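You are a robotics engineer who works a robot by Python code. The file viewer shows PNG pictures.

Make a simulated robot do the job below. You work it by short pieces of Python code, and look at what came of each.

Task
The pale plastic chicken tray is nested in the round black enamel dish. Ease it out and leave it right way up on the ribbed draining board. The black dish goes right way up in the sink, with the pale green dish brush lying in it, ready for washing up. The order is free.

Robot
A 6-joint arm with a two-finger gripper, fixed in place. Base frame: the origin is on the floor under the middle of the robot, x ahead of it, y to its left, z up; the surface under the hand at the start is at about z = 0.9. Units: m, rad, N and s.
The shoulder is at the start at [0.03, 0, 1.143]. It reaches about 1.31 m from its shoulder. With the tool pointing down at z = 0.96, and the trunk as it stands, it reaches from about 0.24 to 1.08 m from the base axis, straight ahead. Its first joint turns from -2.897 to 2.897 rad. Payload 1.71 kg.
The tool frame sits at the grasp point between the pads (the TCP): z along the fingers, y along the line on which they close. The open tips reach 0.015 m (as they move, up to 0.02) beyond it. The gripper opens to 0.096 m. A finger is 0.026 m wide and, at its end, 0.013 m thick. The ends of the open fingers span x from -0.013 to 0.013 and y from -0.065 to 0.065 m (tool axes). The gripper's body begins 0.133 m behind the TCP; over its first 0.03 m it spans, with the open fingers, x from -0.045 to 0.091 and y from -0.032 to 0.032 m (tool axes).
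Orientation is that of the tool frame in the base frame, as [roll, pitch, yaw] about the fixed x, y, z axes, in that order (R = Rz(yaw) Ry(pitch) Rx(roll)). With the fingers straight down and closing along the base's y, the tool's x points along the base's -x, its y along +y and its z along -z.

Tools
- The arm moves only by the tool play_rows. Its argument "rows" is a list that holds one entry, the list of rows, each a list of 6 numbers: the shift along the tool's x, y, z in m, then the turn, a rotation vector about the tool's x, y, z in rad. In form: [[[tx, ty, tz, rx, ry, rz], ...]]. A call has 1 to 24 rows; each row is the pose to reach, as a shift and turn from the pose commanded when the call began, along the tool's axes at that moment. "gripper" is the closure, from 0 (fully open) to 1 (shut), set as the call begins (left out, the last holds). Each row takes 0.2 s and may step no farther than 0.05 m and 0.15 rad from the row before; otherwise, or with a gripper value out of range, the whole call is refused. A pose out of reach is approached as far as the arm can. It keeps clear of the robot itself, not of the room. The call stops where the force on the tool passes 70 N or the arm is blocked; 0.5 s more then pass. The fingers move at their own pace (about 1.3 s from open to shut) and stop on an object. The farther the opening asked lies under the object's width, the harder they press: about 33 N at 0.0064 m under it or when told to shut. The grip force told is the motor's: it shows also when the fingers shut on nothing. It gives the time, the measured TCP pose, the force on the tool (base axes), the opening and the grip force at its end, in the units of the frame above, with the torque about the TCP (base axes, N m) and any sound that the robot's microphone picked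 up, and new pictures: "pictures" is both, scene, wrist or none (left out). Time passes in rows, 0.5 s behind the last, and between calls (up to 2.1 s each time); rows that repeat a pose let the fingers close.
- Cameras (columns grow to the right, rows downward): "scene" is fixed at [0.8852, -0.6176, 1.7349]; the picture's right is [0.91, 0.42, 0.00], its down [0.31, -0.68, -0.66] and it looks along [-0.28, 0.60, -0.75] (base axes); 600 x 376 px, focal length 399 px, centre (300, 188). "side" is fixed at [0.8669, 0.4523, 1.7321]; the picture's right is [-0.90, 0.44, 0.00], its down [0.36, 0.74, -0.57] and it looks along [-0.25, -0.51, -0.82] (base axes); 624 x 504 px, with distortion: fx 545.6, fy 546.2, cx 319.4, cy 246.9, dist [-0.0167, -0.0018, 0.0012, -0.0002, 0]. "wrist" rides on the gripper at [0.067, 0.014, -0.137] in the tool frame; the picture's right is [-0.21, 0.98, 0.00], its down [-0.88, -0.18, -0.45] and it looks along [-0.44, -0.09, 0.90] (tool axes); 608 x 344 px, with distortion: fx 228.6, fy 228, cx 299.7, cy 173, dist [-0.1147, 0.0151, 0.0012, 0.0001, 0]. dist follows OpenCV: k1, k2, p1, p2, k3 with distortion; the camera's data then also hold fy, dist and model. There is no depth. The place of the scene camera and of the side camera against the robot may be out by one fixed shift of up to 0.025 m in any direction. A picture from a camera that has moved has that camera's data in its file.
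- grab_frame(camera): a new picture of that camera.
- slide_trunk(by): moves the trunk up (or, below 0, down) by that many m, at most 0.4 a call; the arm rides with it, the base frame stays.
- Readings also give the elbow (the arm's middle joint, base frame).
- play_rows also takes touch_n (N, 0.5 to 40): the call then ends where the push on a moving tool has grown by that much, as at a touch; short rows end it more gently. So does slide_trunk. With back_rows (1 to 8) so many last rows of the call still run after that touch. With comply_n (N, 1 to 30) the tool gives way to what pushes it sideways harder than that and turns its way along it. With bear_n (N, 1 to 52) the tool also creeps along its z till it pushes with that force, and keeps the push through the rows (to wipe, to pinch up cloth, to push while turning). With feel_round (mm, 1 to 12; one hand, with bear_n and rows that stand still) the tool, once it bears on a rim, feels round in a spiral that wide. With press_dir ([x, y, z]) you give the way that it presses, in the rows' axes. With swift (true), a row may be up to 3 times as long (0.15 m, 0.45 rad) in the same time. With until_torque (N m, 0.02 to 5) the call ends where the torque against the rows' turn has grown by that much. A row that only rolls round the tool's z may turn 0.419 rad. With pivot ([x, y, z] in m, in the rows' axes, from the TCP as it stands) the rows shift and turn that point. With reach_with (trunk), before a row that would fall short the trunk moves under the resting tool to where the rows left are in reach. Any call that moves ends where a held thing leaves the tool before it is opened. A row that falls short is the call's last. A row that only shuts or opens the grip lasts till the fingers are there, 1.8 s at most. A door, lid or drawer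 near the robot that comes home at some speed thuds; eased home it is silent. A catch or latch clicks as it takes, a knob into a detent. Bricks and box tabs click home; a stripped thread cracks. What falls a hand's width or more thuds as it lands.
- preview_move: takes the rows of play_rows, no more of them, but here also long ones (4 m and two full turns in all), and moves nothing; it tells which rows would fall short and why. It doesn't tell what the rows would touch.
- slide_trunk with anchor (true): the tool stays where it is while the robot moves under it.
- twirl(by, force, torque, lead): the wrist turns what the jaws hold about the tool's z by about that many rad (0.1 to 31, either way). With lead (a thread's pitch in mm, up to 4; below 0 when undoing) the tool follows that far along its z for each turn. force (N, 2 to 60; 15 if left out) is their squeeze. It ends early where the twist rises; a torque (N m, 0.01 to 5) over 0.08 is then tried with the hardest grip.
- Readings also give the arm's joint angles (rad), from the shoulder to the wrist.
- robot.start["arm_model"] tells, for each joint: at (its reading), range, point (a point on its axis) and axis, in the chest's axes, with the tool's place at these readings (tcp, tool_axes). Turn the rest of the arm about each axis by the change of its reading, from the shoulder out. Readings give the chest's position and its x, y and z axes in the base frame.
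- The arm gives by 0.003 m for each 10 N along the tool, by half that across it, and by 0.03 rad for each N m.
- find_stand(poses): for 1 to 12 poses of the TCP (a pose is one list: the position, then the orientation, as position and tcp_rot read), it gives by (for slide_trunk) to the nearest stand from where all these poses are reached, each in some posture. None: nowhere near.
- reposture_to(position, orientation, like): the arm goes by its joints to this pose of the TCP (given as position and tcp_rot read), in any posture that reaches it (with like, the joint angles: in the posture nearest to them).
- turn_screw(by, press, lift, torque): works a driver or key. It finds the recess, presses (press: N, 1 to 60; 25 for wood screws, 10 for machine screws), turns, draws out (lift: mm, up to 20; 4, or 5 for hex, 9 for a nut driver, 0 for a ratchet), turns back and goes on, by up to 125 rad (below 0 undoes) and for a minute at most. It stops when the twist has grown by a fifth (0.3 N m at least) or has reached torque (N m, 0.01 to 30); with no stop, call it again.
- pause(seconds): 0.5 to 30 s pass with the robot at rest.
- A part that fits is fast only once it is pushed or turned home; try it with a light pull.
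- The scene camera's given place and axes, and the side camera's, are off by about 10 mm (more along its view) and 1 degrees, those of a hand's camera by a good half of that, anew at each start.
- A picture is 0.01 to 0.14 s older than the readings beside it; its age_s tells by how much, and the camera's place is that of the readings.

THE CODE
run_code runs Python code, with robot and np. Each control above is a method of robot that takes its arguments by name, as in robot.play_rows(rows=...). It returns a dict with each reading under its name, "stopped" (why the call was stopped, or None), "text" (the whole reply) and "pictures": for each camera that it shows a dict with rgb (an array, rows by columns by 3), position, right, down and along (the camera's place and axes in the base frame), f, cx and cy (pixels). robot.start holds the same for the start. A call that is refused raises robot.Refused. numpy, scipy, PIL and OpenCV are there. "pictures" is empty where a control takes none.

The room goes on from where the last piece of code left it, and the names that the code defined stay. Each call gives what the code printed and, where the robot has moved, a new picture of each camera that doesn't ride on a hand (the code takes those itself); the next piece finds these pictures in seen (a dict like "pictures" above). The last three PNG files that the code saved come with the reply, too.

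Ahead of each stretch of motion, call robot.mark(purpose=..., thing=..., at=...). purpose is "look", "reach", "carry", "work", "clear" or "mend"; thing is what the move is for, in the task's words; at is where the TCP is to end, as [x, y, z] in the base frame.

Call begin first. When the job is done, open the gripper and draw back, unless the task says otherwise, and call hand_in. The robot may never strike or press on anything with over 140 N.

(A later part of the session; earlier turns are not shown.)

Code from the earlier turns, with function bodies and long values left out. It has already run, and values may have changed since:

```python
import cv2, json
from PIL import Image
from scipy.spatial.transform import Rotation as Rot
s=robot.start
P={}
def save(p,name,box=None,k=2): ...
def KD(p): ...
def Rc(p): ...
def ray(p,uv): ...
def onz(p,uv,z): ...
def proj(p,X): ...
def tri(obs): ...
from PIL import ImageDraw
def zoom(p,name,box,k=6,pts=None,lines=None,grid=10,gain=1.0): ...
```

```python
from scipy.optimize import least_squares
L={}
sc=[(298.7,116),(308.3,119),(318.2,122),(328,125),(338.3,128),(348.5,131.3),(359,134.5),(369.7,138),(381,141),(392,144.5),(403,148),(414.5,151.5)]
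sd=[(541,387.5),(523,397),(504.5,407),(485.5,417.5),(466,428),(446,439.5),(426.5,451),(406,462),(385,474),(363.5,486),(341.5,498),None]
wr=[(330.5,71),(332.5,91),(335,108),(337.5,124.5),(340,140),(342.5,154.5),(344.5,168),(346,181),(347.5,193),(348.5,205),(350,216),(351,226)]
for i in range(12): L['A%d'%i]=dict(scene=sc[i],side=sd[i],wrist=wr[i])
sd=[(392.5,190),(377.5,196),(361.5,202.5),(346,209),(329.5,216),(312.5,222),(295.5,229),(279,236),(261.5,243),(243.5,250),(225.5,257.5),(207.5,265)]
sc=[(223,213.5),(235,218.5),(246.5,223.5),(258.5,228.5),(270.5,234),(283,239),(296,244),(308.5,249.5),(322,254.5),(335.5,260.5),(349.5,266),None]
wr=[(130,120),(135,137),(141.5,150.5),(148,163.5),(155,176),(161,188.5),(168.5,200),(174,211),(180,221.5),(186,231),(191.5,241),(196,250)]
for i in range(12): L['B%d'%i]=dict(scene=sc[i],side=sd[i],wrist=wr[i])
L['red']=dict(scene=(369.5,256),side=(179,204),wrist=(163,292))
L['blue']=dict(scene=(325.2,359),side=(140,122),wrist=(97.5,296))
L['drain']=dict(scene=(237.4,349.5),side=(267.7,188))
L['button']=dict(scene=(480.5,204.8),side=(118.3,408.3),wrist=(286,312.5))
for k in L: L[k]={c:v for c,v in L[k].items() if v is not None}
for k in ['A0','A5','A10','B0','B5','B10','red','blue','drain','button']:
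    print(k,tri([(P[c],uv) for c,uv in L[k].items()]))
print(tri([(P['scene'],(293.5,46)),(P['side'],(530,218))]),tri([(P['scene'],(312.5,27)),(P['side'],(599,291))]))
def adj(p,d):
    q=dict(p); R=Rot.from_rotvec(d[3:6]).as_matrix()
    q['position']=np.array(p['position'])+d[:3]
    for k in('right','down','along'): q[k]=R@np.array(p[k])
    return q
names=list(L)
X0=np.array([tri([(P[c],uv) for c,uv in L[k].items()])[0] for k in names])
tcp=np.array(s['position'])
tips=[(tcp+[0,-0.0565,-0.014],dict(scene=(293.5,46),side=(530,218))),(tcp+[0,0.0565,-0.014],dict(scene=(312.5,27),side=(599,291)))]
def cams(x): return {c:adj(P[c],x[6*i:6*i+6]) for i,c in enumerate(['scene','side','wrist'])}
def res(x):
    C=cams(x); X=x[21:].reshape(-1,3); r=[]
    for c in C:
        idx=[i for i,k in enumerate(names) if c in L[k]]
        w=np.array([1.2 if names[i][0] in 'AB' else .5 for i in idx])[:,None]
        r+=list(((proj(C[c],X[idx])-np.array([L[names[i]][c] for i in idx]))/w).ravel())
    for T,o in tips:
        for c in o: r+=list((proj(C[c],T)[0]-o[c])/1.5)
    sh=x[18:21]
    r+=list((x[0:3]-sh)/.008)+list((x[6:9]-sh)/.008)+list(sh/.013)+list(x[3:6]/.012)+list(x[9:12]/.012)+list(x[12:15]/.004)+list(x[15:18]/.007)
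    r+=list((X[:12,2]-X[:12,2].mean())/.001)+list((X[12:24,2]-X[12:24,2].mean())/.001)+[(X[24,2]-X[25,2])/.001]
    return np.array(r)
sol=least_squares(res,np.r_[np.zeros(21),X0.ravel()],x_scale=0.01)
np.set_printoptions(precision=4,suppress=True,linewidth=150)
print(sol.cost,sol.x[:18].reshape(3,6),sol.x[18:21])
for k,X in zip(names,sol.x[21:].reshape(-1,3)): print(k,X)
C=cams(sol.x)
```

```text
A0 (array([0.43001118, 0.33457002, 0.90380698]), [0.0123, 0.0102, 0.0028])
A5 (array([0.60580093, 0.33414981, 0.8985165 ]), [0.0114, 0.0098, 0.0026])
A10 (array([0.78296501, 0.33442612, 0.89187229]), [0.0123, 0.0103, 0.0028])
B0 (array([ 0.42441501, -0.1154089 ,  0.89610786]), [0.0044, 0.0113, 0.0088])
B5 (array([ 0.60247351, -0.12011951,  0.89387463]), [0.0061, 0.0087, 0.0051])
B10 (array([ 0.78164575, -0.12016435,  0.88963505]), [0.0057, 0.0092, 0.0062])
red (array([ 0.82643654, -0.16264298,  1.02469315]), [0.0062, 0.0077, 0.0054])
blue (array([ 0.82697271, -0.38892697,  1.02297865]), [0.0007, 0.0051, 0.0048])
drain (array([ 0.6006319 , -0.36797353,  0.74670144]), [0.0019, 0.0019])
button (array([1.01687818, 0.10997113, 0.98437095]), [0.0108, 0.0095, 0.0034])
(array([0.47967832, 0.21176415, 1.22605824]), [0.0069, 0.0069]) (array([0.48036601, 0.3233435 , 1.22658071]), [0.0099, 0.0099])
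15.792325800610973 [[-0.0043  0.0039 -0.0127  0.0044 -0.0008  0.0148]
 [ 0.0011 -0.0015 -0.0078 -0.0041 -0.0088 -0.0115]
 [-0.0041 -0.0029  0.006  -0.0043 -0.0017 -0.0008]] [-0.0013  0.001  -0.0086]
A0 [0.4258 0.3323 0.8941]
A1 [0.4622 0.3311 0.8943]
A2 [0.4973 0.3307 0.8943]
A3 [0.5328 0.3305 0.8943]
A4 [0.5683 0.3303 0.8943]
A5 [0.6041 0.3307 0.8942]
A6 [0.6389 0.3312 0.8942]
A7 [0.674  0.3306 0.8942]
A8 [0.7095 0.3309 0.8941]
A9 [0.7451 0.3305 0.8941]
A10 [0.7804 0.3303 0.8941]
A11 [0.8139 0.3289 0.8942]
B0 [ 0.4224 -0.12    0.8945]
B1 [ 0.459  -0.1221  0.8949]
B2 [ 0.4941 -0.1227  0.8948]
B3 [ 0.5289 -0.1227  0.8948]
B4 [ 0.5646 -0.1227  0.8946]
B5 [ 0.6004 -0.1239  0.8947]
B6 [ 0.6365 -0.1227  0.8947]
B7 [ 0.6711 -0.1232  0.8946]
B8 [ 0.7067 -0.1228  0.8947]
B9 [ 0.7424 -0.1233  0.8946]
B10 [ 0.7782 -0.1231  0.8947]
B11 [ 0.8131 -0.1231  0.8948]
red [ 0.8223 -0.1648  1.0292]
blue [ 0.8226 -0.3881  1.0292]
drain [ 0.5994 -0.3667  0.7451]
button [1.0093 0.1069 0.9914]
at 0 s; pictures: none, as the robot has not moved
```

```python
def Z(box,k,pts): return [(box[0]+x/k-.5,box[1]+y/k-.5) for x,y in pts]
dish={'scene':Z((200,90),6,[(243,520),(256,445),(300,385),(350,350),(262,585),(305,635),(400,685),(510,703),(620,685),(710,635),(765,565),(778,510),(762,437),(735,400)]),
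'side':Z((320,165),6,[(88,660),(105,740),(170,855),(280,945),(420,998),(560,1013),(700,993),(830,922),(912,810),(942,690),(927,570),(870,465),(790,392),(700,338),(600,302),(300,326)]),
'wrist':Z((110,60),6,[(275,380),(305,295),(365,220),(425,180),(505,152),(590,150),(700,172),(790,225),(880,305),(935,410),(950,500),(938,620),(880,715)])}
tray={'scene':Z((200,90),6,[(440,301),(530,308),(630,321),(690,340),(720,390),(705,470),(683,550),(660,615),(590,643),(480,630),(380,613),(315,590),(293,545),(320,465),(355,380),(390,320)]),
'side':Z((320,165),6,[(455,263),(530,280),(640,362),(760,458),(870,545),(917,640),(885,715),(770,810),(660,908),(560,947),(470,918),(350,810),(230,700),(135,612),(106,540),(135,460),(250,375),(380,285)]),
'wrist':Z((110,60),6,[(645,219),(720,245),(790,340),(860,455),(920,590),(895,665),(830,695),(630,785),(540,815),(460,785),(380,685),(300,570),(255,480),(285,420),(400,345),(520,273),(590,232)])}
def rd(x):
    r=[]
    for c in dish:
        for uv in dish[c]:
            q=onz(C[c],uv,x[2]); r.append(np.hypot(*(q[:2]-x[:2]))-x[3])
    return np.array(r)
sd_=least_squares(rd,[.5,.05,.94,.11]);print('dish',sd_.x,np.std(sd_.fun))
def sdf(q,x):
    c,s_=np.cos(x[3]),np.sin(x[3]); d=q[:2]-x[:2]; l=np.abs([c*d[0]+s_*d[1],-s_*d[0]+c*d[1]])-np.array([x[4],x[5]])+x[6]
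    return np.linalg.norm(np.maximum(l,0))+min(max(l),0)-x[6]
def rt(x): return np.array([sdf(onz(C[c],uv,x[2]),x) for c in tray for uv in tray[c]])
st=least_squares(rt,[.5,.05,.96,.3,.07,.09,.03]);print('tray',st.x,np.std(st.fun))
floor={'scene':Z((200,90),6,[(480,414),(560,417),(620,432),(652,480),(638,540),(620,595),(425,440),(400,510),(380,575)]),
'side':Z((320,165),6,[(450,450),(520,470),(620,550),(715,640),(750,715),(370,462),(270,535),(229,610),(560,893),(660,840)]),
'wrist':Z((110,60),6,[(680,315),(620,330),(520,388),(440,440),(422,495),(460,580),(520,655),(590,680),(680,650),(800,585),(835,530)])}
def rf(x): return np.array([sdf(onz(C[c],uv,x[2]),x) for c in floor for uv in floor[c]])
sf=least_squares(rf,[.5,.05,.91,.3,.05,.07,.03]);print('tray floor',sf.x,np.std(sf.fun))
print('inner rim', [round(sdf(onz(C['side'],uv,st.x[2]),st.x),4) for uv in Z((320,165),6,[(147,530),(240,665),(400,810),(560,900),(730,795),(875,640),(270,390)])])
print('sink rim');
for uv in Z((90,30),4,[(320,385),(370,318),(600,245),(830,172),(930,192),(1040,325),(1143,470),(1090,543),(820,645),(560,738),(470,700),(395,540)]): print(onz(C['side'],uv,.902))
print('sink floor')
for uv in Z((90,30),4,[(410,550),(640,455),(850,380),(930,415),(1035,555)]): print(onz(C['side'],uv,.747))
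print('spout end',tri([(C['scene'],(254,290)),(C['side'],(226,89)),(C['wrist'],(56,269))]))
print('spout bend',tri([(C['scene'],(252,266)),(C['side'],(216,56)),(C['wrist'],(30,299))]))
print('spout bend2',tri([(C['scene'],(347,273)),(C['side'],(150,98)),(C['wrist'],(90,334))]))
print('brush end',tri([(C['scene'],(472.5,256.5)),(C['side'],(88.5,328))]))
print('brush end L',tri([(C['scene'],(464.5,255.5)),(C['side'],(100,323))]),tri([(C['scene'],(480.5,259)),(C['side'],(77.3,333.5))]))
print('brush neck',tri([(C['scene'],(474.5,230.5)),(C['side'],(108,374.5))]))
print('brush tip',onz(C['side'],(134,443),.97))
print('glass top',tri([(C['scene'],(510,169)),(C['side'],(96,472.5))]))
zoom(P['scene'],'a.png',(440,150,540,280),9)
zoom(P['wrist'],'b.png',(230,270,350,344),9)
```

```text
dish [0.5126 0.0606 0.9233 0.1237] 0.0010466462124341682
tray [0.5162 0.0595 0.9471 0.2427 0.0852 0.1004 0.0402] 0.0010559249808322017
tray floor [0.5173 0.0592 0.9055 0.2475 0.0562 0.0738 0.0392] 0.0009050095488946647
inner rim [np.float64(-0.0121), np.float64(-0.0094), np.float64(-0.0104), np.float64(-0.0143), np.float64(-0.0124), np.float64(-0.012), np.float64(-0.0072)]
sink rim
[ 0.7614 -0.4987  0.902 ]
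[ 0.7196 -0.5378  0.902 ]
[ 0.5818 -0.5355  0.902 ]
[ 0.4361 -0.5333  0.902 ]
[ 0.3921 -0.4894  0.902 ]
[ 0.3904 -0.3587  0.902 ]
[ 0.3965 -0.2353  0.902 ]
[ 0.4469 -0.2027  0.902 ]
[ 0.5991 -0.2045  0.902 ]
[ 0.735  -0.2092  0.902 ]
[ 0.7653 -0.2514  0.902 ]
[ 0.7629 -0.3696  0.902 ]
sink floor
[ 0.7377 -0.512   0.747 ]
[ 0.5816 -0.5221  0.747 ]
[ 0.4345 -0.5221  0.747 ]
[ 0.4034 -0.4695  0.747 ]
[ 0.402  -0.3326  0.747 ]
spout end (array([ 0.6641, -0.3474,  1.0752]), [0.0021, 0.0035, 0.0027])
spout bend (array([ 0.6692, -0.3427,  1.1503]), [0.0029, 0.0014, 0.0027])
spout bend2 (array([ 0.8054, -0.2889,  1.1488]), [0.0054, 0.0041, 0.0015])
brush end (array([ 1.0191, -0.0392,  0.9822]), [0.0004, 0.0004])
brush end L (array([ 1.0028, -0.0417,  0.979 ]), [0.0012, 0.0012]) (array([ 1.036 , -0.0379,  0.982 ]), [0.0, 0.0])
brush neck (array([1.0133, 0.0418, 0.9719]), [0.0003, 0.0003])
brush tip [1.0068 0.1534 0.97  ]
glass top (array([1.0445, 0.196 , 1.0457]), [0.0015, 0.0015])
at 0 s; pictures: a.png, b.png
```

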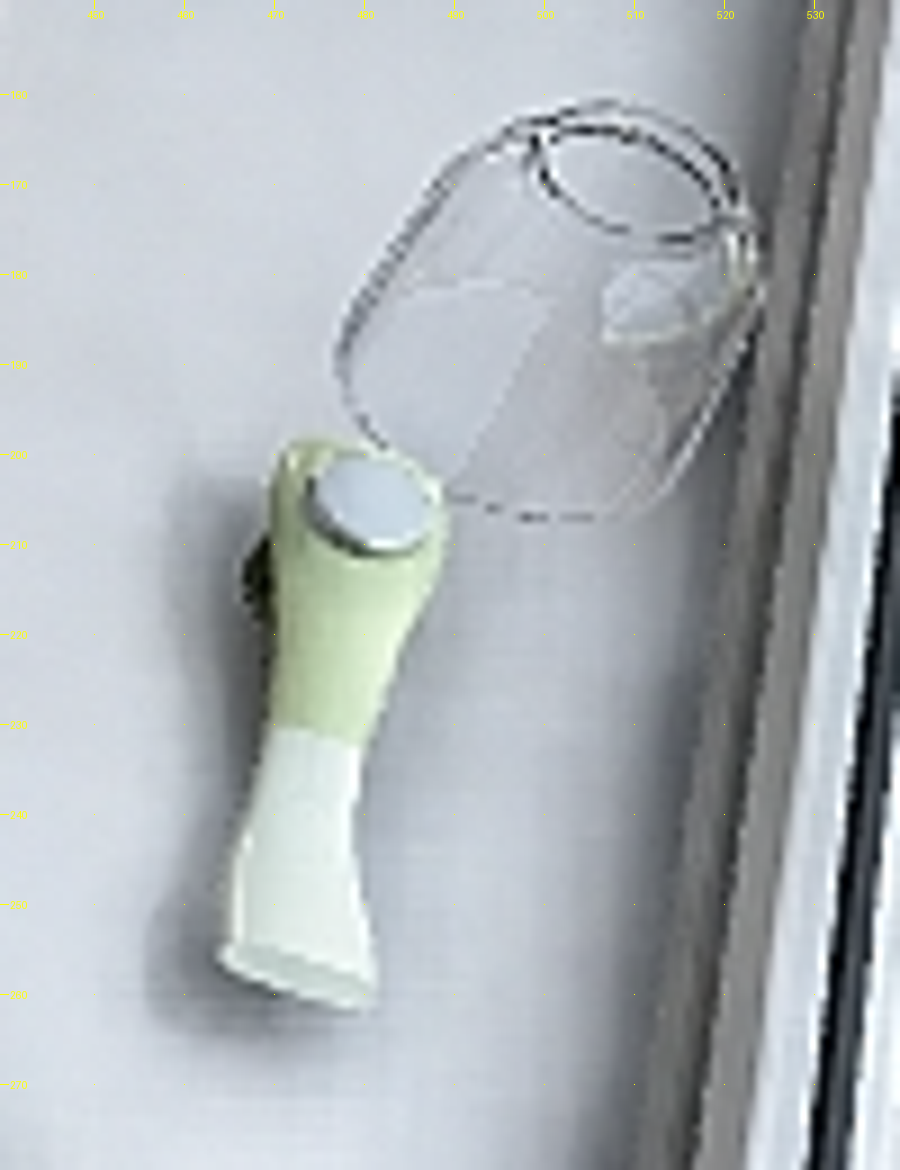

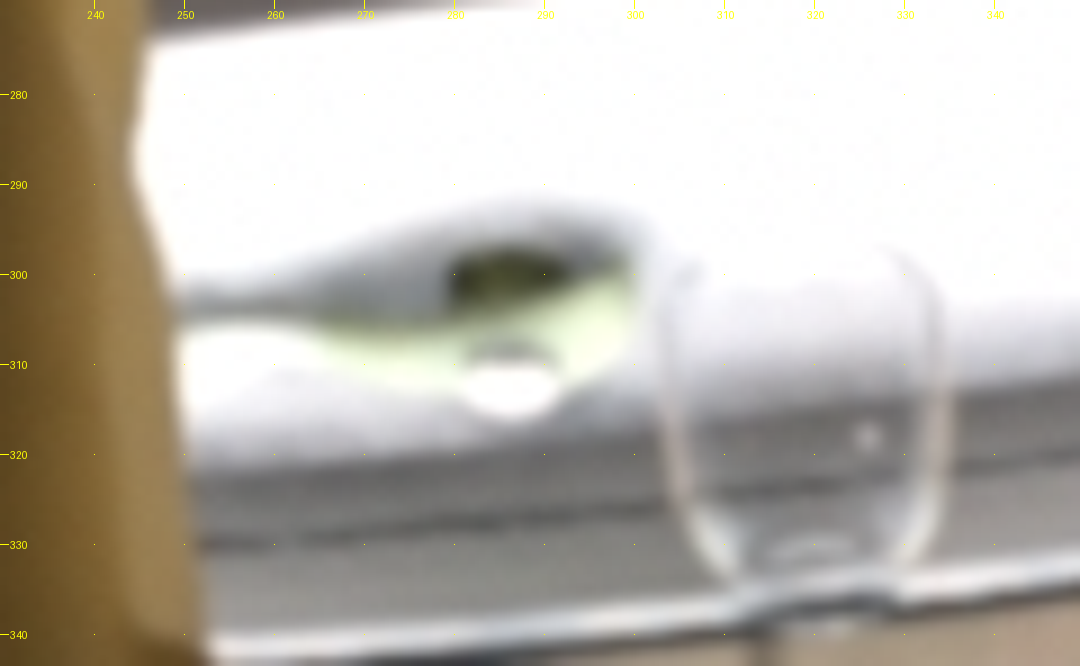

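```python
for z in (.92,.93,.94,.95,.96):
    print(z,'sill edge',onz(C['side'],(184,300),z),onz(C['scene'],(436.5,150),z),onz(C['wrist'],(385,254),z),onz(C['wrist'],(246,274),z),'back',onz(C['side'],(52,400),z),onz(C['wrist'],(349,311.5),z),'bristle',onz(C['wrist'],(286,296.5),z))
# dish wall profile, from the wrist picture
for uv,z in zip(Z((110,60),6,[(425,180),(448,222),(468,250)]),(.923,.908,.899)):
    q=onz(C['wrist'],uv,z);print(z,np.hypot(*(q[:2]-sd_.x[:2])))
from scipy.spatial.transform import Slerp
from scipy.interpolate import CubicSpline
ez=np.array([0,0,1.])
def pose_of(r): return np.array(r['position']),Rot.from_euler('xyz',r['tcp_rot'])
cmd=list(pose_of(s))
def ori(a,th):
    u=np.array([np.cos(a),np.sin(a),0]); z=u*np.sin(th)-ez*np.cos(th); y=u*np.cos(th)+ez*np.sin(th)
    return Rot.from_matrix(np.c_[np.cross(y,z),y,z])
def path(wps,v=.04,w=.12,blend=.04,nmin=3):
    ps=np.array([cmd[0]]+[np.array(p,float) for p,_ in wps]); Rs=Rot.concatenate([cmd[1]]+[R for _,R in wps])
    seg=[max(np.linalg.norm(ps[i+1]-ps[i])/v,(Rs[i].inv()*Rs[i+1]).magnitude()/w,1e-3) for i in range(len(wps))]
    T=np.r_[0,np.cumsum(seg)]; sl=Slerp(T,Rs)
    n=max(nmin,int(np.ceil(T[-1]+2))); vel=np.minimum(1,np.minimum(np.arange(1,n+1),np.arange(n,0,-1))/3.); t=np.cumsum(vel)/vel.sum()*T[-1]
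    out=[]
    for ti in t:
        h=max(0,min(blend/v,ti,T[-1]-ti)); tt=np.clip(np.linspace(ti-h,ti+h,11),0,T[-1])
        out.append((np.array([np.interp(tt,T,ps[:,j]).mean() for j in range(3)]),sl(tt).mean()))
    return out
def rows_of(tr): return [[list(map(float,np.r_[cmd[1].inv().apply(p-cmd[0]),(cmd[1].inv()*R).as_rotvec()])) for p,R in tr]]
log=[]
def play(tr,**kw):
    global last
    r=robot.play_rows(rows=rows_of(tr),**kw); last=r; log.append(r)
    cmd[:]=list(pose_of(r)) if r['stopped'] else list(tr[-1])
    print(r['text']); print('stopped',r['stopped'],'rows',len(tr),'cmd',cmd[0],cmd[1].as_euler('xyz'))
    return r
aT=.245; uT=np.array([np.cos(aT),np.sin(aT),0]); RT=ori(aT,np.radians(18))
gT=np.r_[st.x[:2],.942]-uT*.078
preT=gT-RT.apply([0,0,.075])
tr=path([(preT,RT)]);print(len(tr),preT)
print(robot.preview_move(rows=rows_of(tr))['text'])
```

```text
0.92 sill edge [ 0.8742 -0.0581  0.92  ] [0.873 0.335 0.92 ] [0.9123 0.4095 0.92  ] [0.9097 0.0071 0.92  ] back [1.1097 0.0149 0.92  ] [1.1649 0.2845 0.92  ] bristle [1.0361 0.0971 0.92  ]
0.93 sill edge [ 0.8742 -0.0518  0.93  ] [0.8731 0.3232 0.93  ] [0.901  0.4066 0.93  ] [0.8984 0.0132 0.93  ] back [1.1067 0.0203 0.93  ] [1.1479 0.2844 0.93  ] bristle [1.022  0.1011 0.93  ]
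0.94 sill edge [ 0.8741 -0.0455  0.94  ] [0.8732 0.3114 0.94  ] [0.8896 0.4037 0.94  ] [0.8871 0.0192 0.94  ] back [1.1037 0.0257 0.94  ] [1.1309 0.2842 0.94  ] bristle [1.0078 0.1052 0.94  ]
0.95 sill edge [ 0.874  -0.0392  0.95  ] [0.8733 0.2995 0.95  ] [0.8782 0.4008 0.95  ] [0.8757 0.0252 0.95  ] back [1.1007 0.0311 0.95  ] [1.114  0.2841 0.95  ] bristle [0.9937 0.1092 0.95  ]
0.96 sill edge [ 0.8739 -0.0328  0.96  ] [0.8734 0.2877 0.96  ] [0.8668 0.3979 0.96  ] [0.8644 0.0312 0.96  ] back [1.0977 0.0365 0.96  ] [1.097 0.284 0.96 ] bristle [0.9796 0.1132 0.96  ]
0.923 0.12251452441029498
0.908 0.10904061061501859
0.899 0.09882233859605763
14 [0.4181 0.0349 1.0133]
every row is in reach
at 0 s; pictures: scene, side
```

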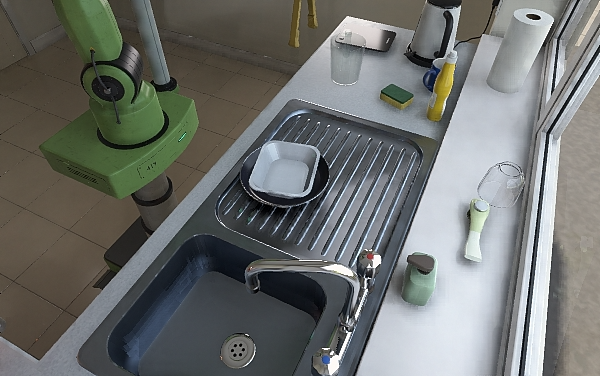

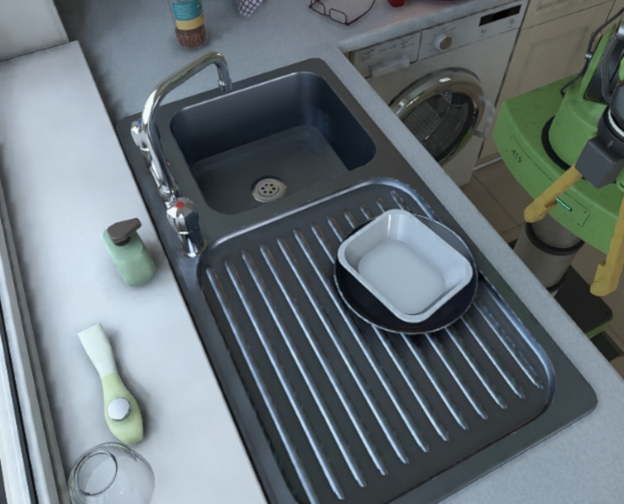

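```python
robot.mark(purpose='reach',thing='pale plastic chicken tray',at=list(map(float,gT)))
r=play(tr,gripper=.58,pictures='wrist')
W1=r['pictures']['wrist']; r1=r; save(W1,'a.png')
```

```text
time: 4.0
position: [0.4173, 0.0384, 1.016]
tcp_rot: [2.825, -0.001, 1.821]
wrist_force: [0.4, 0.0, 0.0]
ft_torque: [0.0, 0.01, 0.01]
grip_width: 0.0404
finger_force: 0.0
joint angles: [-0.061, -0.15, 0.0, 2.524, 0.061, 1.244, 1.372]
elbow: [-0.0449, -0.0055, 1.6372]
joints allow a turn about the tool's z of: [1.571, -4.363]
trunk travel left (down, up): [-0.31, 0.08]
chest position: [0.018, -0.0001, 1.1424]
chest axes: [[0.9999, 0.0001, -0.0157], [-0.0001, 1.0, 0.0], [0.0157, 0.0, 0.9999]]
stopped None rows 14 cmd [0.4181 0.0349 1.0133] [2.8274 0.     1.8158]
at 4 s; pictures: scene, side, a.png
```

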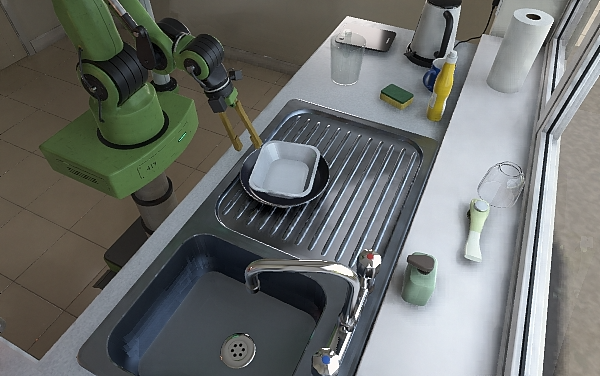

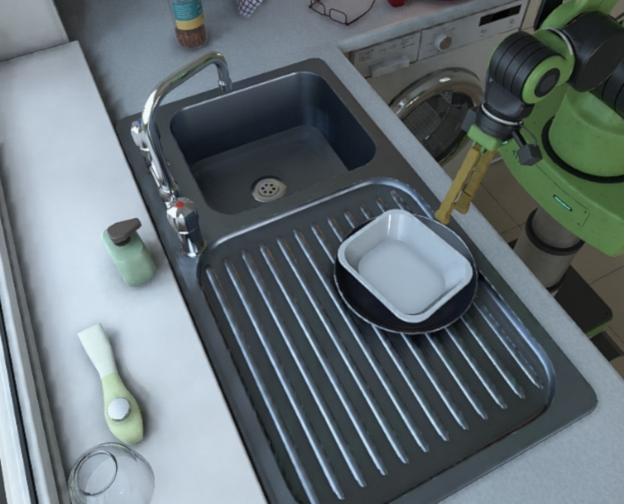

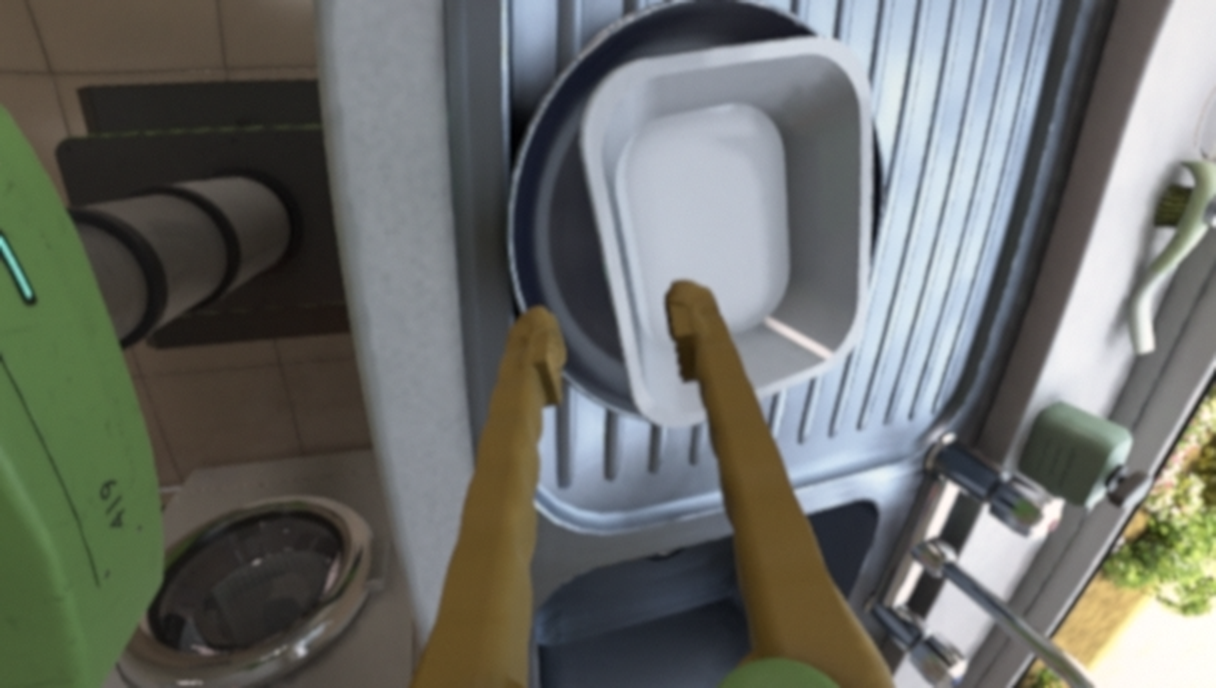

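```python
r=robot.grab_frame(camera='wrist'); print(r['text']); W1=r['pictures']['wrist']
R0=pose_of(s)[1]
dW=np.r_[R0.inv().apply(sol.x[12:15]),R0.inv().apply(sol.x[15:18])]
dWc=np.r_[Rc(P['wrist']).T@sol.x[12:15],Rc(P['wrist']).T@sol.x[15:18]]
def wadj(p,d=None):
    d=dWc if d is None else d
    return adj(p,np.r_[Rc(p)@d[:3],Rc(p)@d[3:]])
def circ(c,r_): t=np.linspace(0,2*np.pi,90); return np.c_[c[0]+r_*np.cos(t),c[1]+r_*np.sin(t),c[2]+0*t]
def rrect(x):
    o=[]
    for k,(a,b) in enumerate([(1,1),(-1,1),(-1,-1),(1,-1)]):
        for t in np.linspace(k*np.pi/2,(k+1)*np.pi/2,10): o.append([a*(x[4]-x[6])+x[6]*np.cos(t),b*(x[5]-x[6])+x[6]*np.sin(t),0])
    o.append(o[0]); return Rot.from_euler('z',x[3]).apply(o)+x[:3]
w=wadj(W1)
zoom(W1,'a.png',(230,0,460,260),4,lines=[proj(w,circ(sd_.x,sd_.x[3])),proj(w,rrect(st.x)),proj(w,rrect(sf.x))],pts=proj(w,sol.x[21:].reshape(-1,3)[12:26]),grid=20)
zoom(seen['side'],'b.png',(400,0,624,260),4,grid=20)
zoom(seen['scene'],'c.png',(150,0,330,210),5,grid=20)
print({k:v for k,v in W1.items() if k!='rgb'})
```

```text
taken
{'position': array([0.3722, 0.0953, 1.1497]), 'right': array([0.9522, 0.0298, 0.3042]), 'down': array([-0.088 , -0.9265,  0.3659]), 'along': array([ 0.2927, -0.3752, -0.8796]), 'f': 228.6, 'cx': 299.7, 'cy': 173.0, 'fy': 228.0, 'dist': array([-0.1147,  0.0151,  0.0012,  0.0001,  0.    ]), 'model': 'radial', 'age_s': 0.024}
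at 4 s; pictures: a.png, b.png, c.png
```

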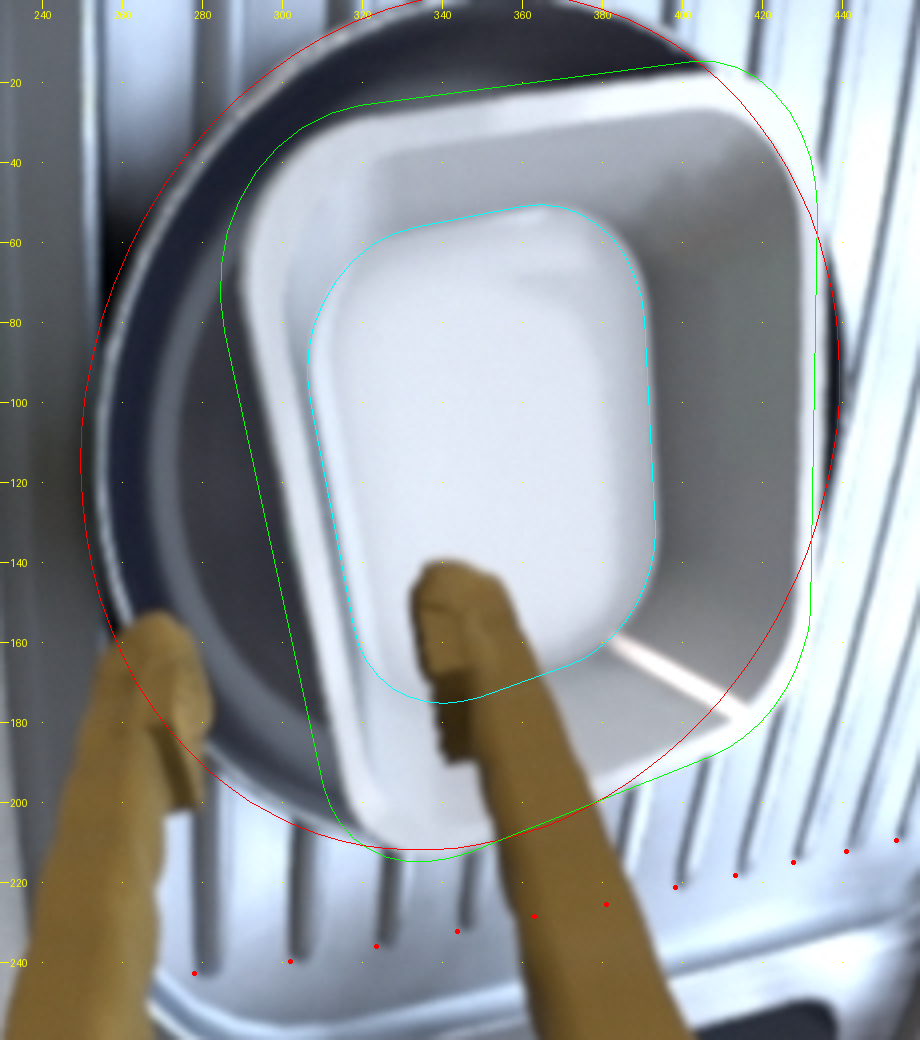

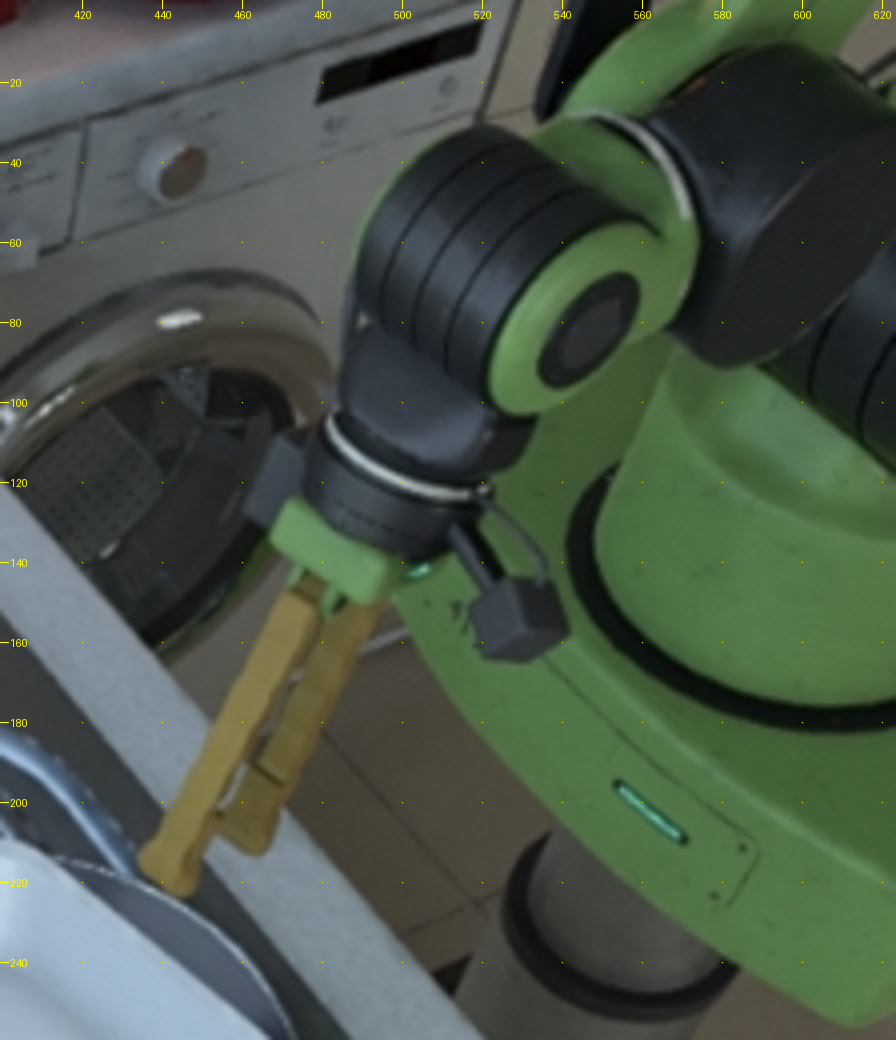

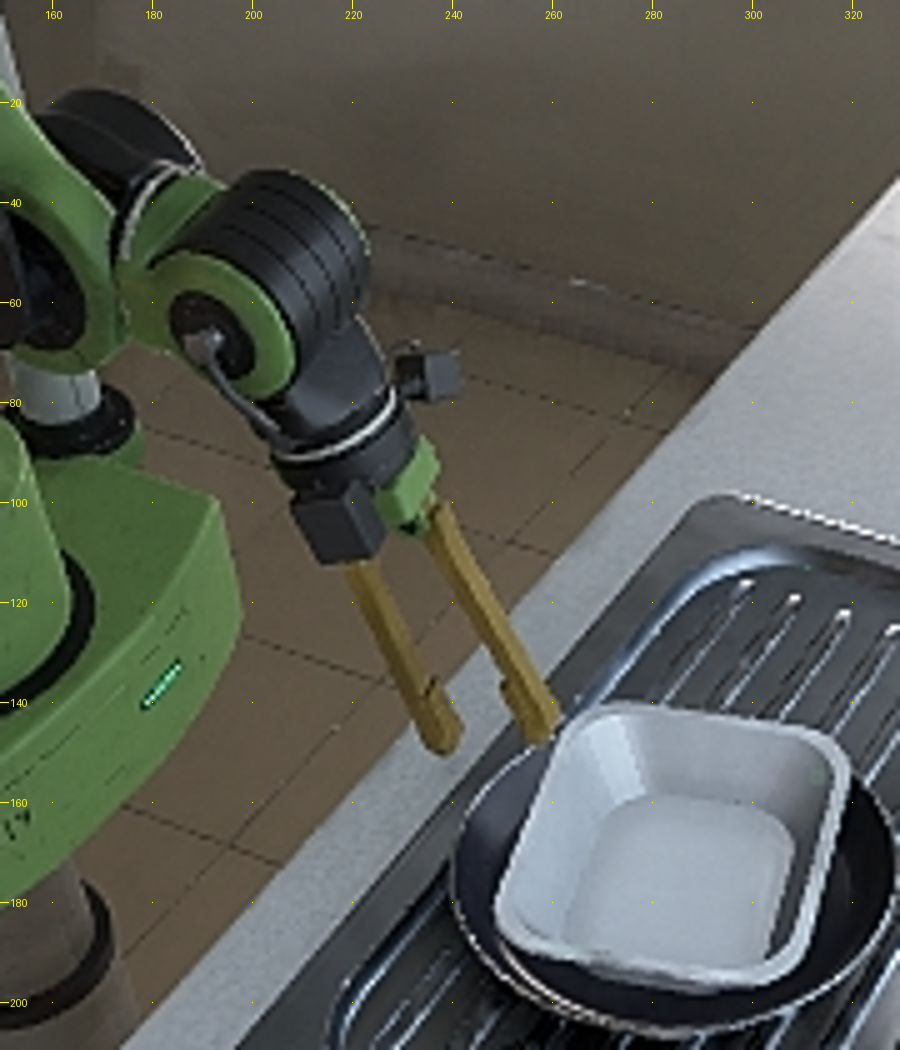

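```python
print(r1['pictures']['wrist']['position'],W1['position'])
PP=dict(P); PP['w1']=W1
b=(230,0)
tray['w1']=Z(b,4,[(241,275),(255,200),(300,145),(370,116),(500,98),(650,76),(700,71),(262,410),(295,570),(325,720),(345,805),(385,845),(816,300),(815,400),(812,480),(620,790)])
dish['w1']=Z(b,4,[(102,460),(108,350),(140,250),(190,170),(260,95),(340,38),(410,10),(108,560),(125,620),(230,770),(290,812),(350,840),(838,380),(832,300),(830,460),(640,22),(690,58)])
floor['w1']=Z(b,4,[(540,206),(600,220),(640,270),(651,400),(655,520),(640,600),(580,657),(430,222),(350,260),(311,350),(320,480),(345,610)])
for i,uv in zip([0,1,2,3,6,7,8,9,10],Z(b,4,[(207,975),(301,962),(387,947),(467,932),(684,887),(742,875),(800,863),(852,851),(903,839)])): L['B%d'%i]['w1']=uv
tcp1,R1=pose_of(r1)
tips=tips[:2]+[(tcp1+R1.apply([0,-.027,.018]),dict(scene=(237.5,149.3),side=(462,210.5))),(tcp1+R1.apply([0,.027,.018]),dict(scene=(257.5,147),side=(441,219.5)))]
wtips=[([0,-.027,.018],'w1',None)]
def cams(x):
    C={c:adj(PP[c],x[6*i:6*i+6]) for i,c in enumerate(['scene','side'])}
    for c in PP:
        if c[0]=='w': C[c]=wadj(PP[c],x[12:18])
    return C
def onzs(p,uvs,z):
    K,D=KD(p); n=cv2.undistortPointsIter(np.array(uvs,float)[:,None],K,D,None,None,(3,50,1e-10))[:,0]
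    d=np.c_[n,np.ones(len(n))]@Rc(p).T; o=np.array(p['position']); return o+d*((z-o[2])/d[:,2])[:,None]
def res2(x):
    r=list(res(x[:-18])); C=cams(x); xd,xt,xf=x[-18:-14],x[-14:-7],x[-7:]
    for c in dish: r+=list((np.linalg.norm(onzs(C[c],dish[c],xd[2])[:,:2]-xd[:2],axis=1)-xd[3])/.001)
    for c in tray: r+=[sdf(q,xt)/.001 for q in onzs(C[c],tray[c],xt[2])]
    for c in floor: r+=[sdf(q,xf)/.002 for q in onzs(C[c],floor[c],xf[2])]
    return np.array(r)
sol2=least_squares(res2,np.r_[sol.x[:12],dWc,sol.x[18:],sd_.x,st.x,sf.x],x_scale=.01)
x=sol2.x;print(sol2.cost,len(sol2.fun),x[:18].reshape(3,6)); xd,xt,xf=x[-18:-14],x[-14:-7],x[-7:]; print(xd,xt,xf,sep='\n')
LM=dict(zip(names,x[21:-18].reshape(-1,3)));print({k:LM[k] for k in['A0','A11','B0','B11','red','drain','button']})
C=cams(x); dWc=x[12:18]; w=C['w1']
for T,o in tips: print(T,tri([(C[c],o[c]) for c in o]))
zoom(W1,'a.png',(230,0,460,260),4,lines=[proj(w,circ(xd,xd[3])),proj(w,rrect(xt)),proj(w,rrect(xf))],grid=20)
```

```text
[0.3722 0.0953 1.1497] [0.3722 0.0953 1.1497]
80.99987433446415 411 [[-0.0067  0.0064 -0.0052 -0.0008 -0.0082  0.0162]
 [-0.0034  0.0022 -0.0062 -0.0088 -0.0164 -0.0091]
 [-0.0051  0.0028 -0.0105 -0.0015 -0.0011 -0.0025]]
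[0.5146 0.0593 0.9237 0.1239]
[0.5185 0.0578 0.9478 0.244  0.0849 0.1004 0.0394]
[0.5193 0.0575 0.9044 0.2411 0.0571 0.075  0.0402]
{'A0': array([0.4277, 0.3314, 0.8942]), 'A11': array([0.817 , 0.3295, 0.8945]), 'B0': array([ 0.4254, -0.1226,  0.8973]), 'B11': array([ 0.8161, -0.1241,  0.8976]), 'red': array([ 0.8244, -0.1651,  1.0328]), 'drain': array([ 0.6037, -0.3692,  0.7477]), 'button': array([1.0114, 0.1071, 0.9949])}
[0.4705 0.2091 1.2138] (array([0.4707, 0.2097, 1.2132]), [0.0008, 0.0008])
[0.4705 0.3221 1.2138] (array([0.47  , 0.3225, 1.2119]), [0.0007, 0.0007])
[0.3979 0.0335 0.9905] (array([0.3871, 0.0309, 0.9794]), [0.0001, 0.0001])
[0.4476 0.0461 1.0073] (array([0.4439, 0.0432, 1.0015]), [0.0006, 0.0006])
at 4 s; pictures: a.png
```

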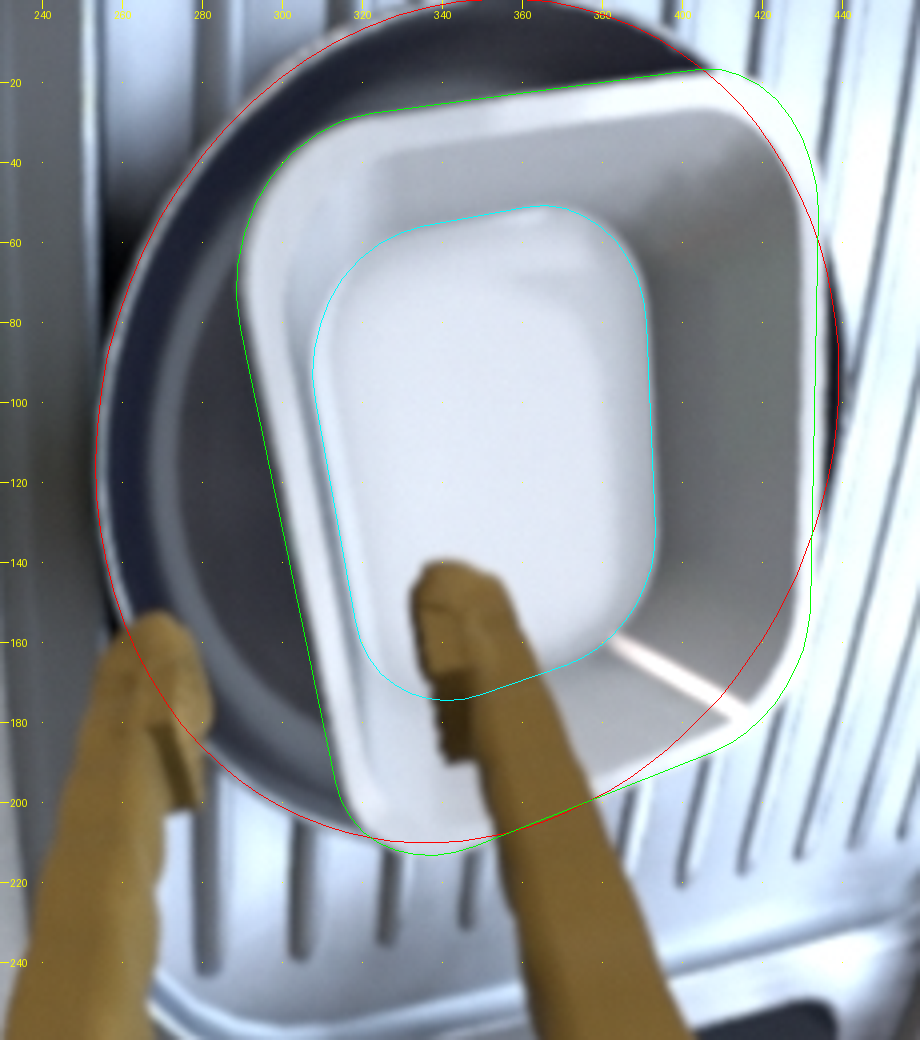

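```python
def fing(r,tip=None):
    p,R=pose_of(r); g=r['grip_width']/2; tip=tip or .02-.005*(g/.048)**2; o=[]
    for sg in(-1,1):
        o.append(p+R.apply([[-.013,sg*g,tip],[.013,sg*g,tip],[.013,sg*(g+.015),tip],[-.013,sg*(g+.015),tip],[-.013,sg*g,tip]]))
        o.append(p+R.apply([[0,sg*(g+.008),tip],[0,sg*.02,-.133]]))
    o.append(p+R.apply([[0,0,0],[0,0,-.25],[0,0,-.137],[.067,.014,-.137]]))
    return o
def fresh(c):
    p=robot.grab_frame(camera=c)['pictures'][c]
    if c=='wrist': return wadj(p)
    q=dict(C[c]); q['rgb']=p['rgb']; return q
for c,n,bx,k in[('side','a.png',(420,60,600,240),5),('scene','b.png',(180,40,290,170),7),('wrist','c.png',(190,110,460,344),4)]:
    q=fresh(c); zoom(q,n,bx,k,lines=[proj(q,l) for l in fing(r1)],grid=20)
```

```text
at 4 s; pictures: a.png, b.png, c.png
```

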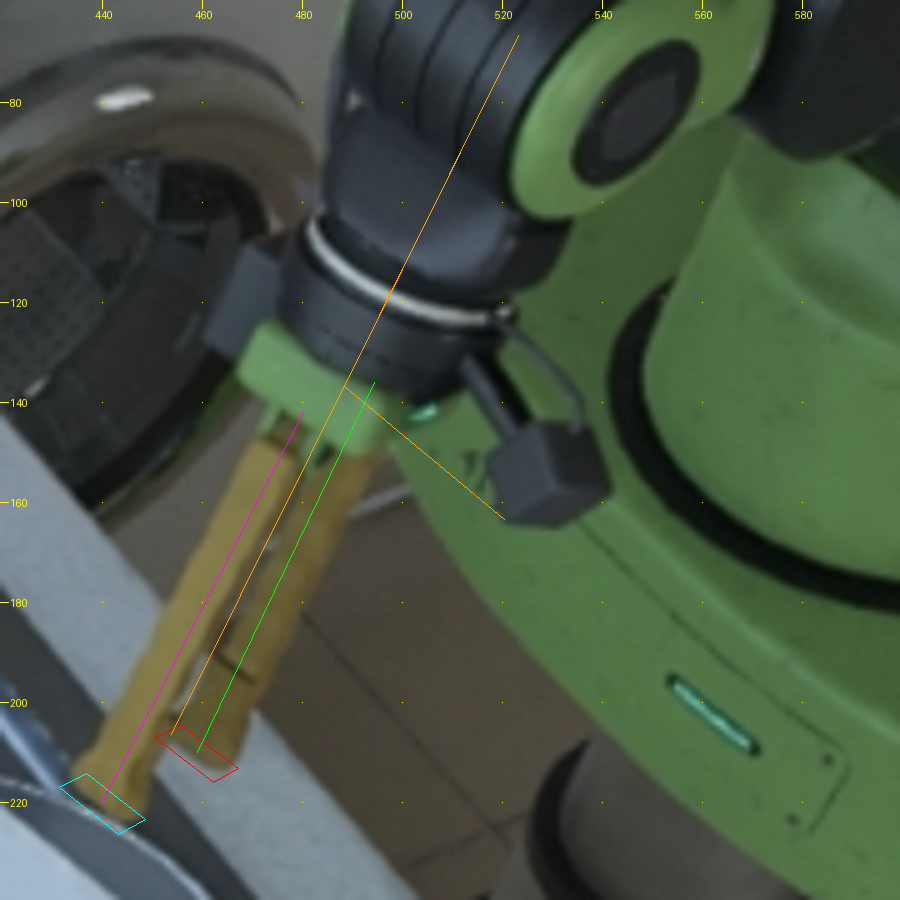

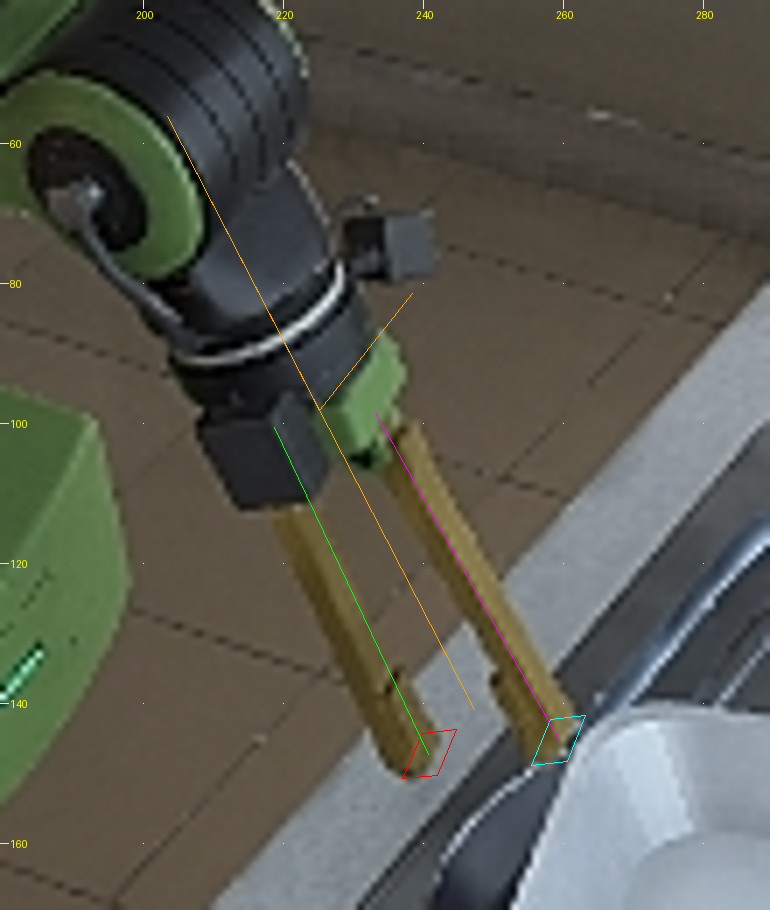

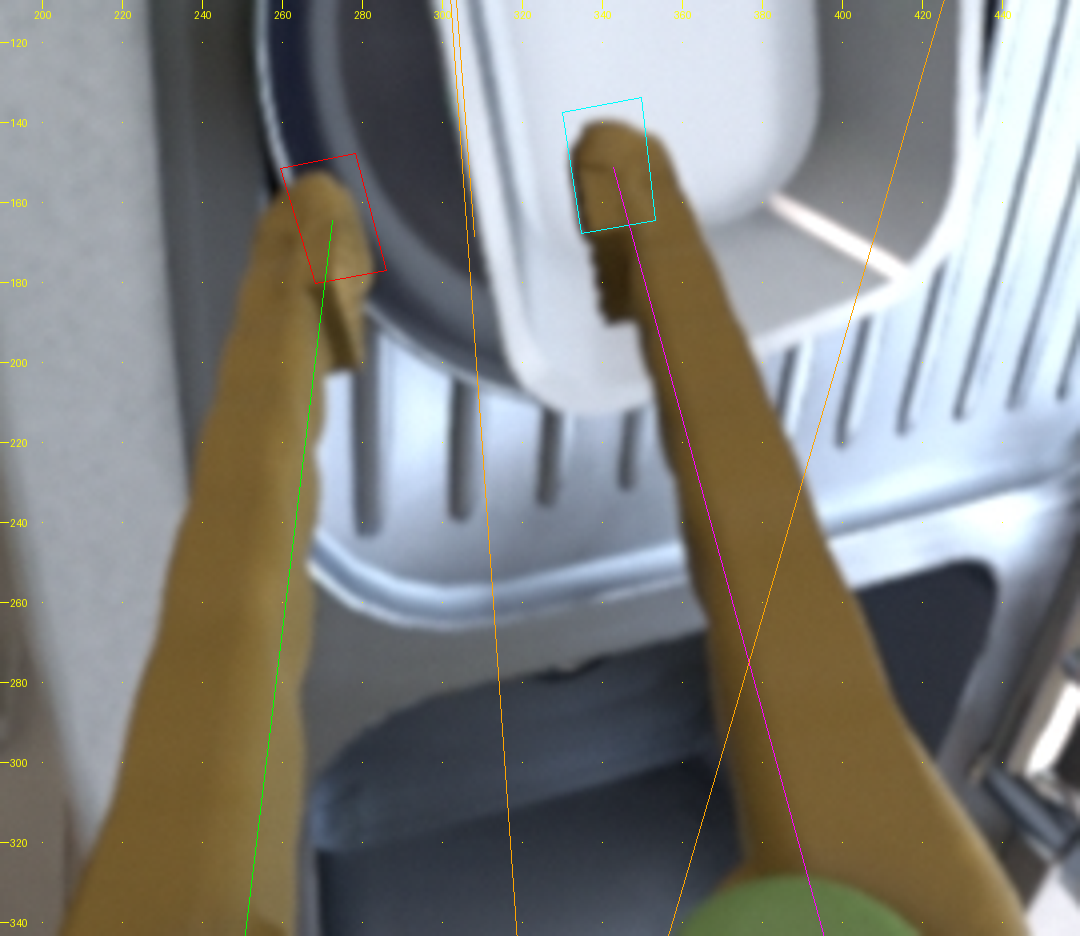

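```python
cmd[0]=pose_of(r1)[0]
gT=np.r_[xt[:2],.944]-uT*.0775
robot.mark(purpose='reach',thing='pale plastic chicken tray',at=list(map(float,gT)))
r=play(path([(gT,RT)],v=.02),pictures='wrist')
save(r['pictures']['wrist'],'a.png',(150,0,520,300),3)
if np.linalg.norm(r['wrist_force'])<3 and np.linalg.norm(pose_of(r)[0]-gT)<.004:
    r=play([tuple(cmd)],gripper=1,pictures='wrist'); save(r['pictures']['wrist'],'b.png',(150,0,520,300),3)
```

```text
time: 5.6
position: [0.4441, 0.0364, 0.944]
tcp_rot: [2.824, -0.001, 1.821]
wrist_force: [0.1, -0.4, 0.3]
ft_torque: [0.03, -0.02, -0.04]
grip_width: 0.0404
finger_force: 0.1
joint angles: [-0.054, 0.192, 0.0, 2.869, 0.063, 1.243, 1.365]
elbow: [0.1219, 0.0053, 1.6336]
joints allow a turn about the tool's z of: [1.571, -4.363]
trunk travel left (down, up): [-0.31, 0.08]
chest position: [0.018, -0.0001, 1.1424]
chest axes: [[0.9999, 0.0001, -0.0156], [-0.0001, 1.0, 0.0], [0.0156, 0.0, 0.9999]]
stopped None rows 6 cmd [0.4433 0.039  0.944 ] [2.8274 0.     1.8158]
time: 6.8
position: [0.4438, 0.0369, 0.9448]
tcp_rot: [2.804, 0.0, 1.815]
wrist_force: [1.2, 0.0, 5.2]
mean force: [0.42, 0.05, 1.1]
ft_torque: [0.18, -0.69, 0.04]
grip_width: 0.0082
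finger_force: 32.3
joint angles: [-0.054, 0.188, 0.0, 2.876, 0.066, 1.225, 1.37]
elbow: [0.1212, 0.0036, 1.6303]
joints allow a turn about the tool's z of: [1.571, -4.363]
trunk travel left (down, up): [-0.31, 0.08]
chest position: [0.0178, -0.0001, 1.1425]
chest axes: [[0.9999, 0.0001, -0.0155], [-0.0001, 1.0, 0.0], [0.0155, 0.0, 0.9999]]
stopped None rows 1 cmd [0.4433 0.039  0.944 ] [2.8274 0.     1.8158]
at 7 s; pictures: scene, side, a.png, b.png
```

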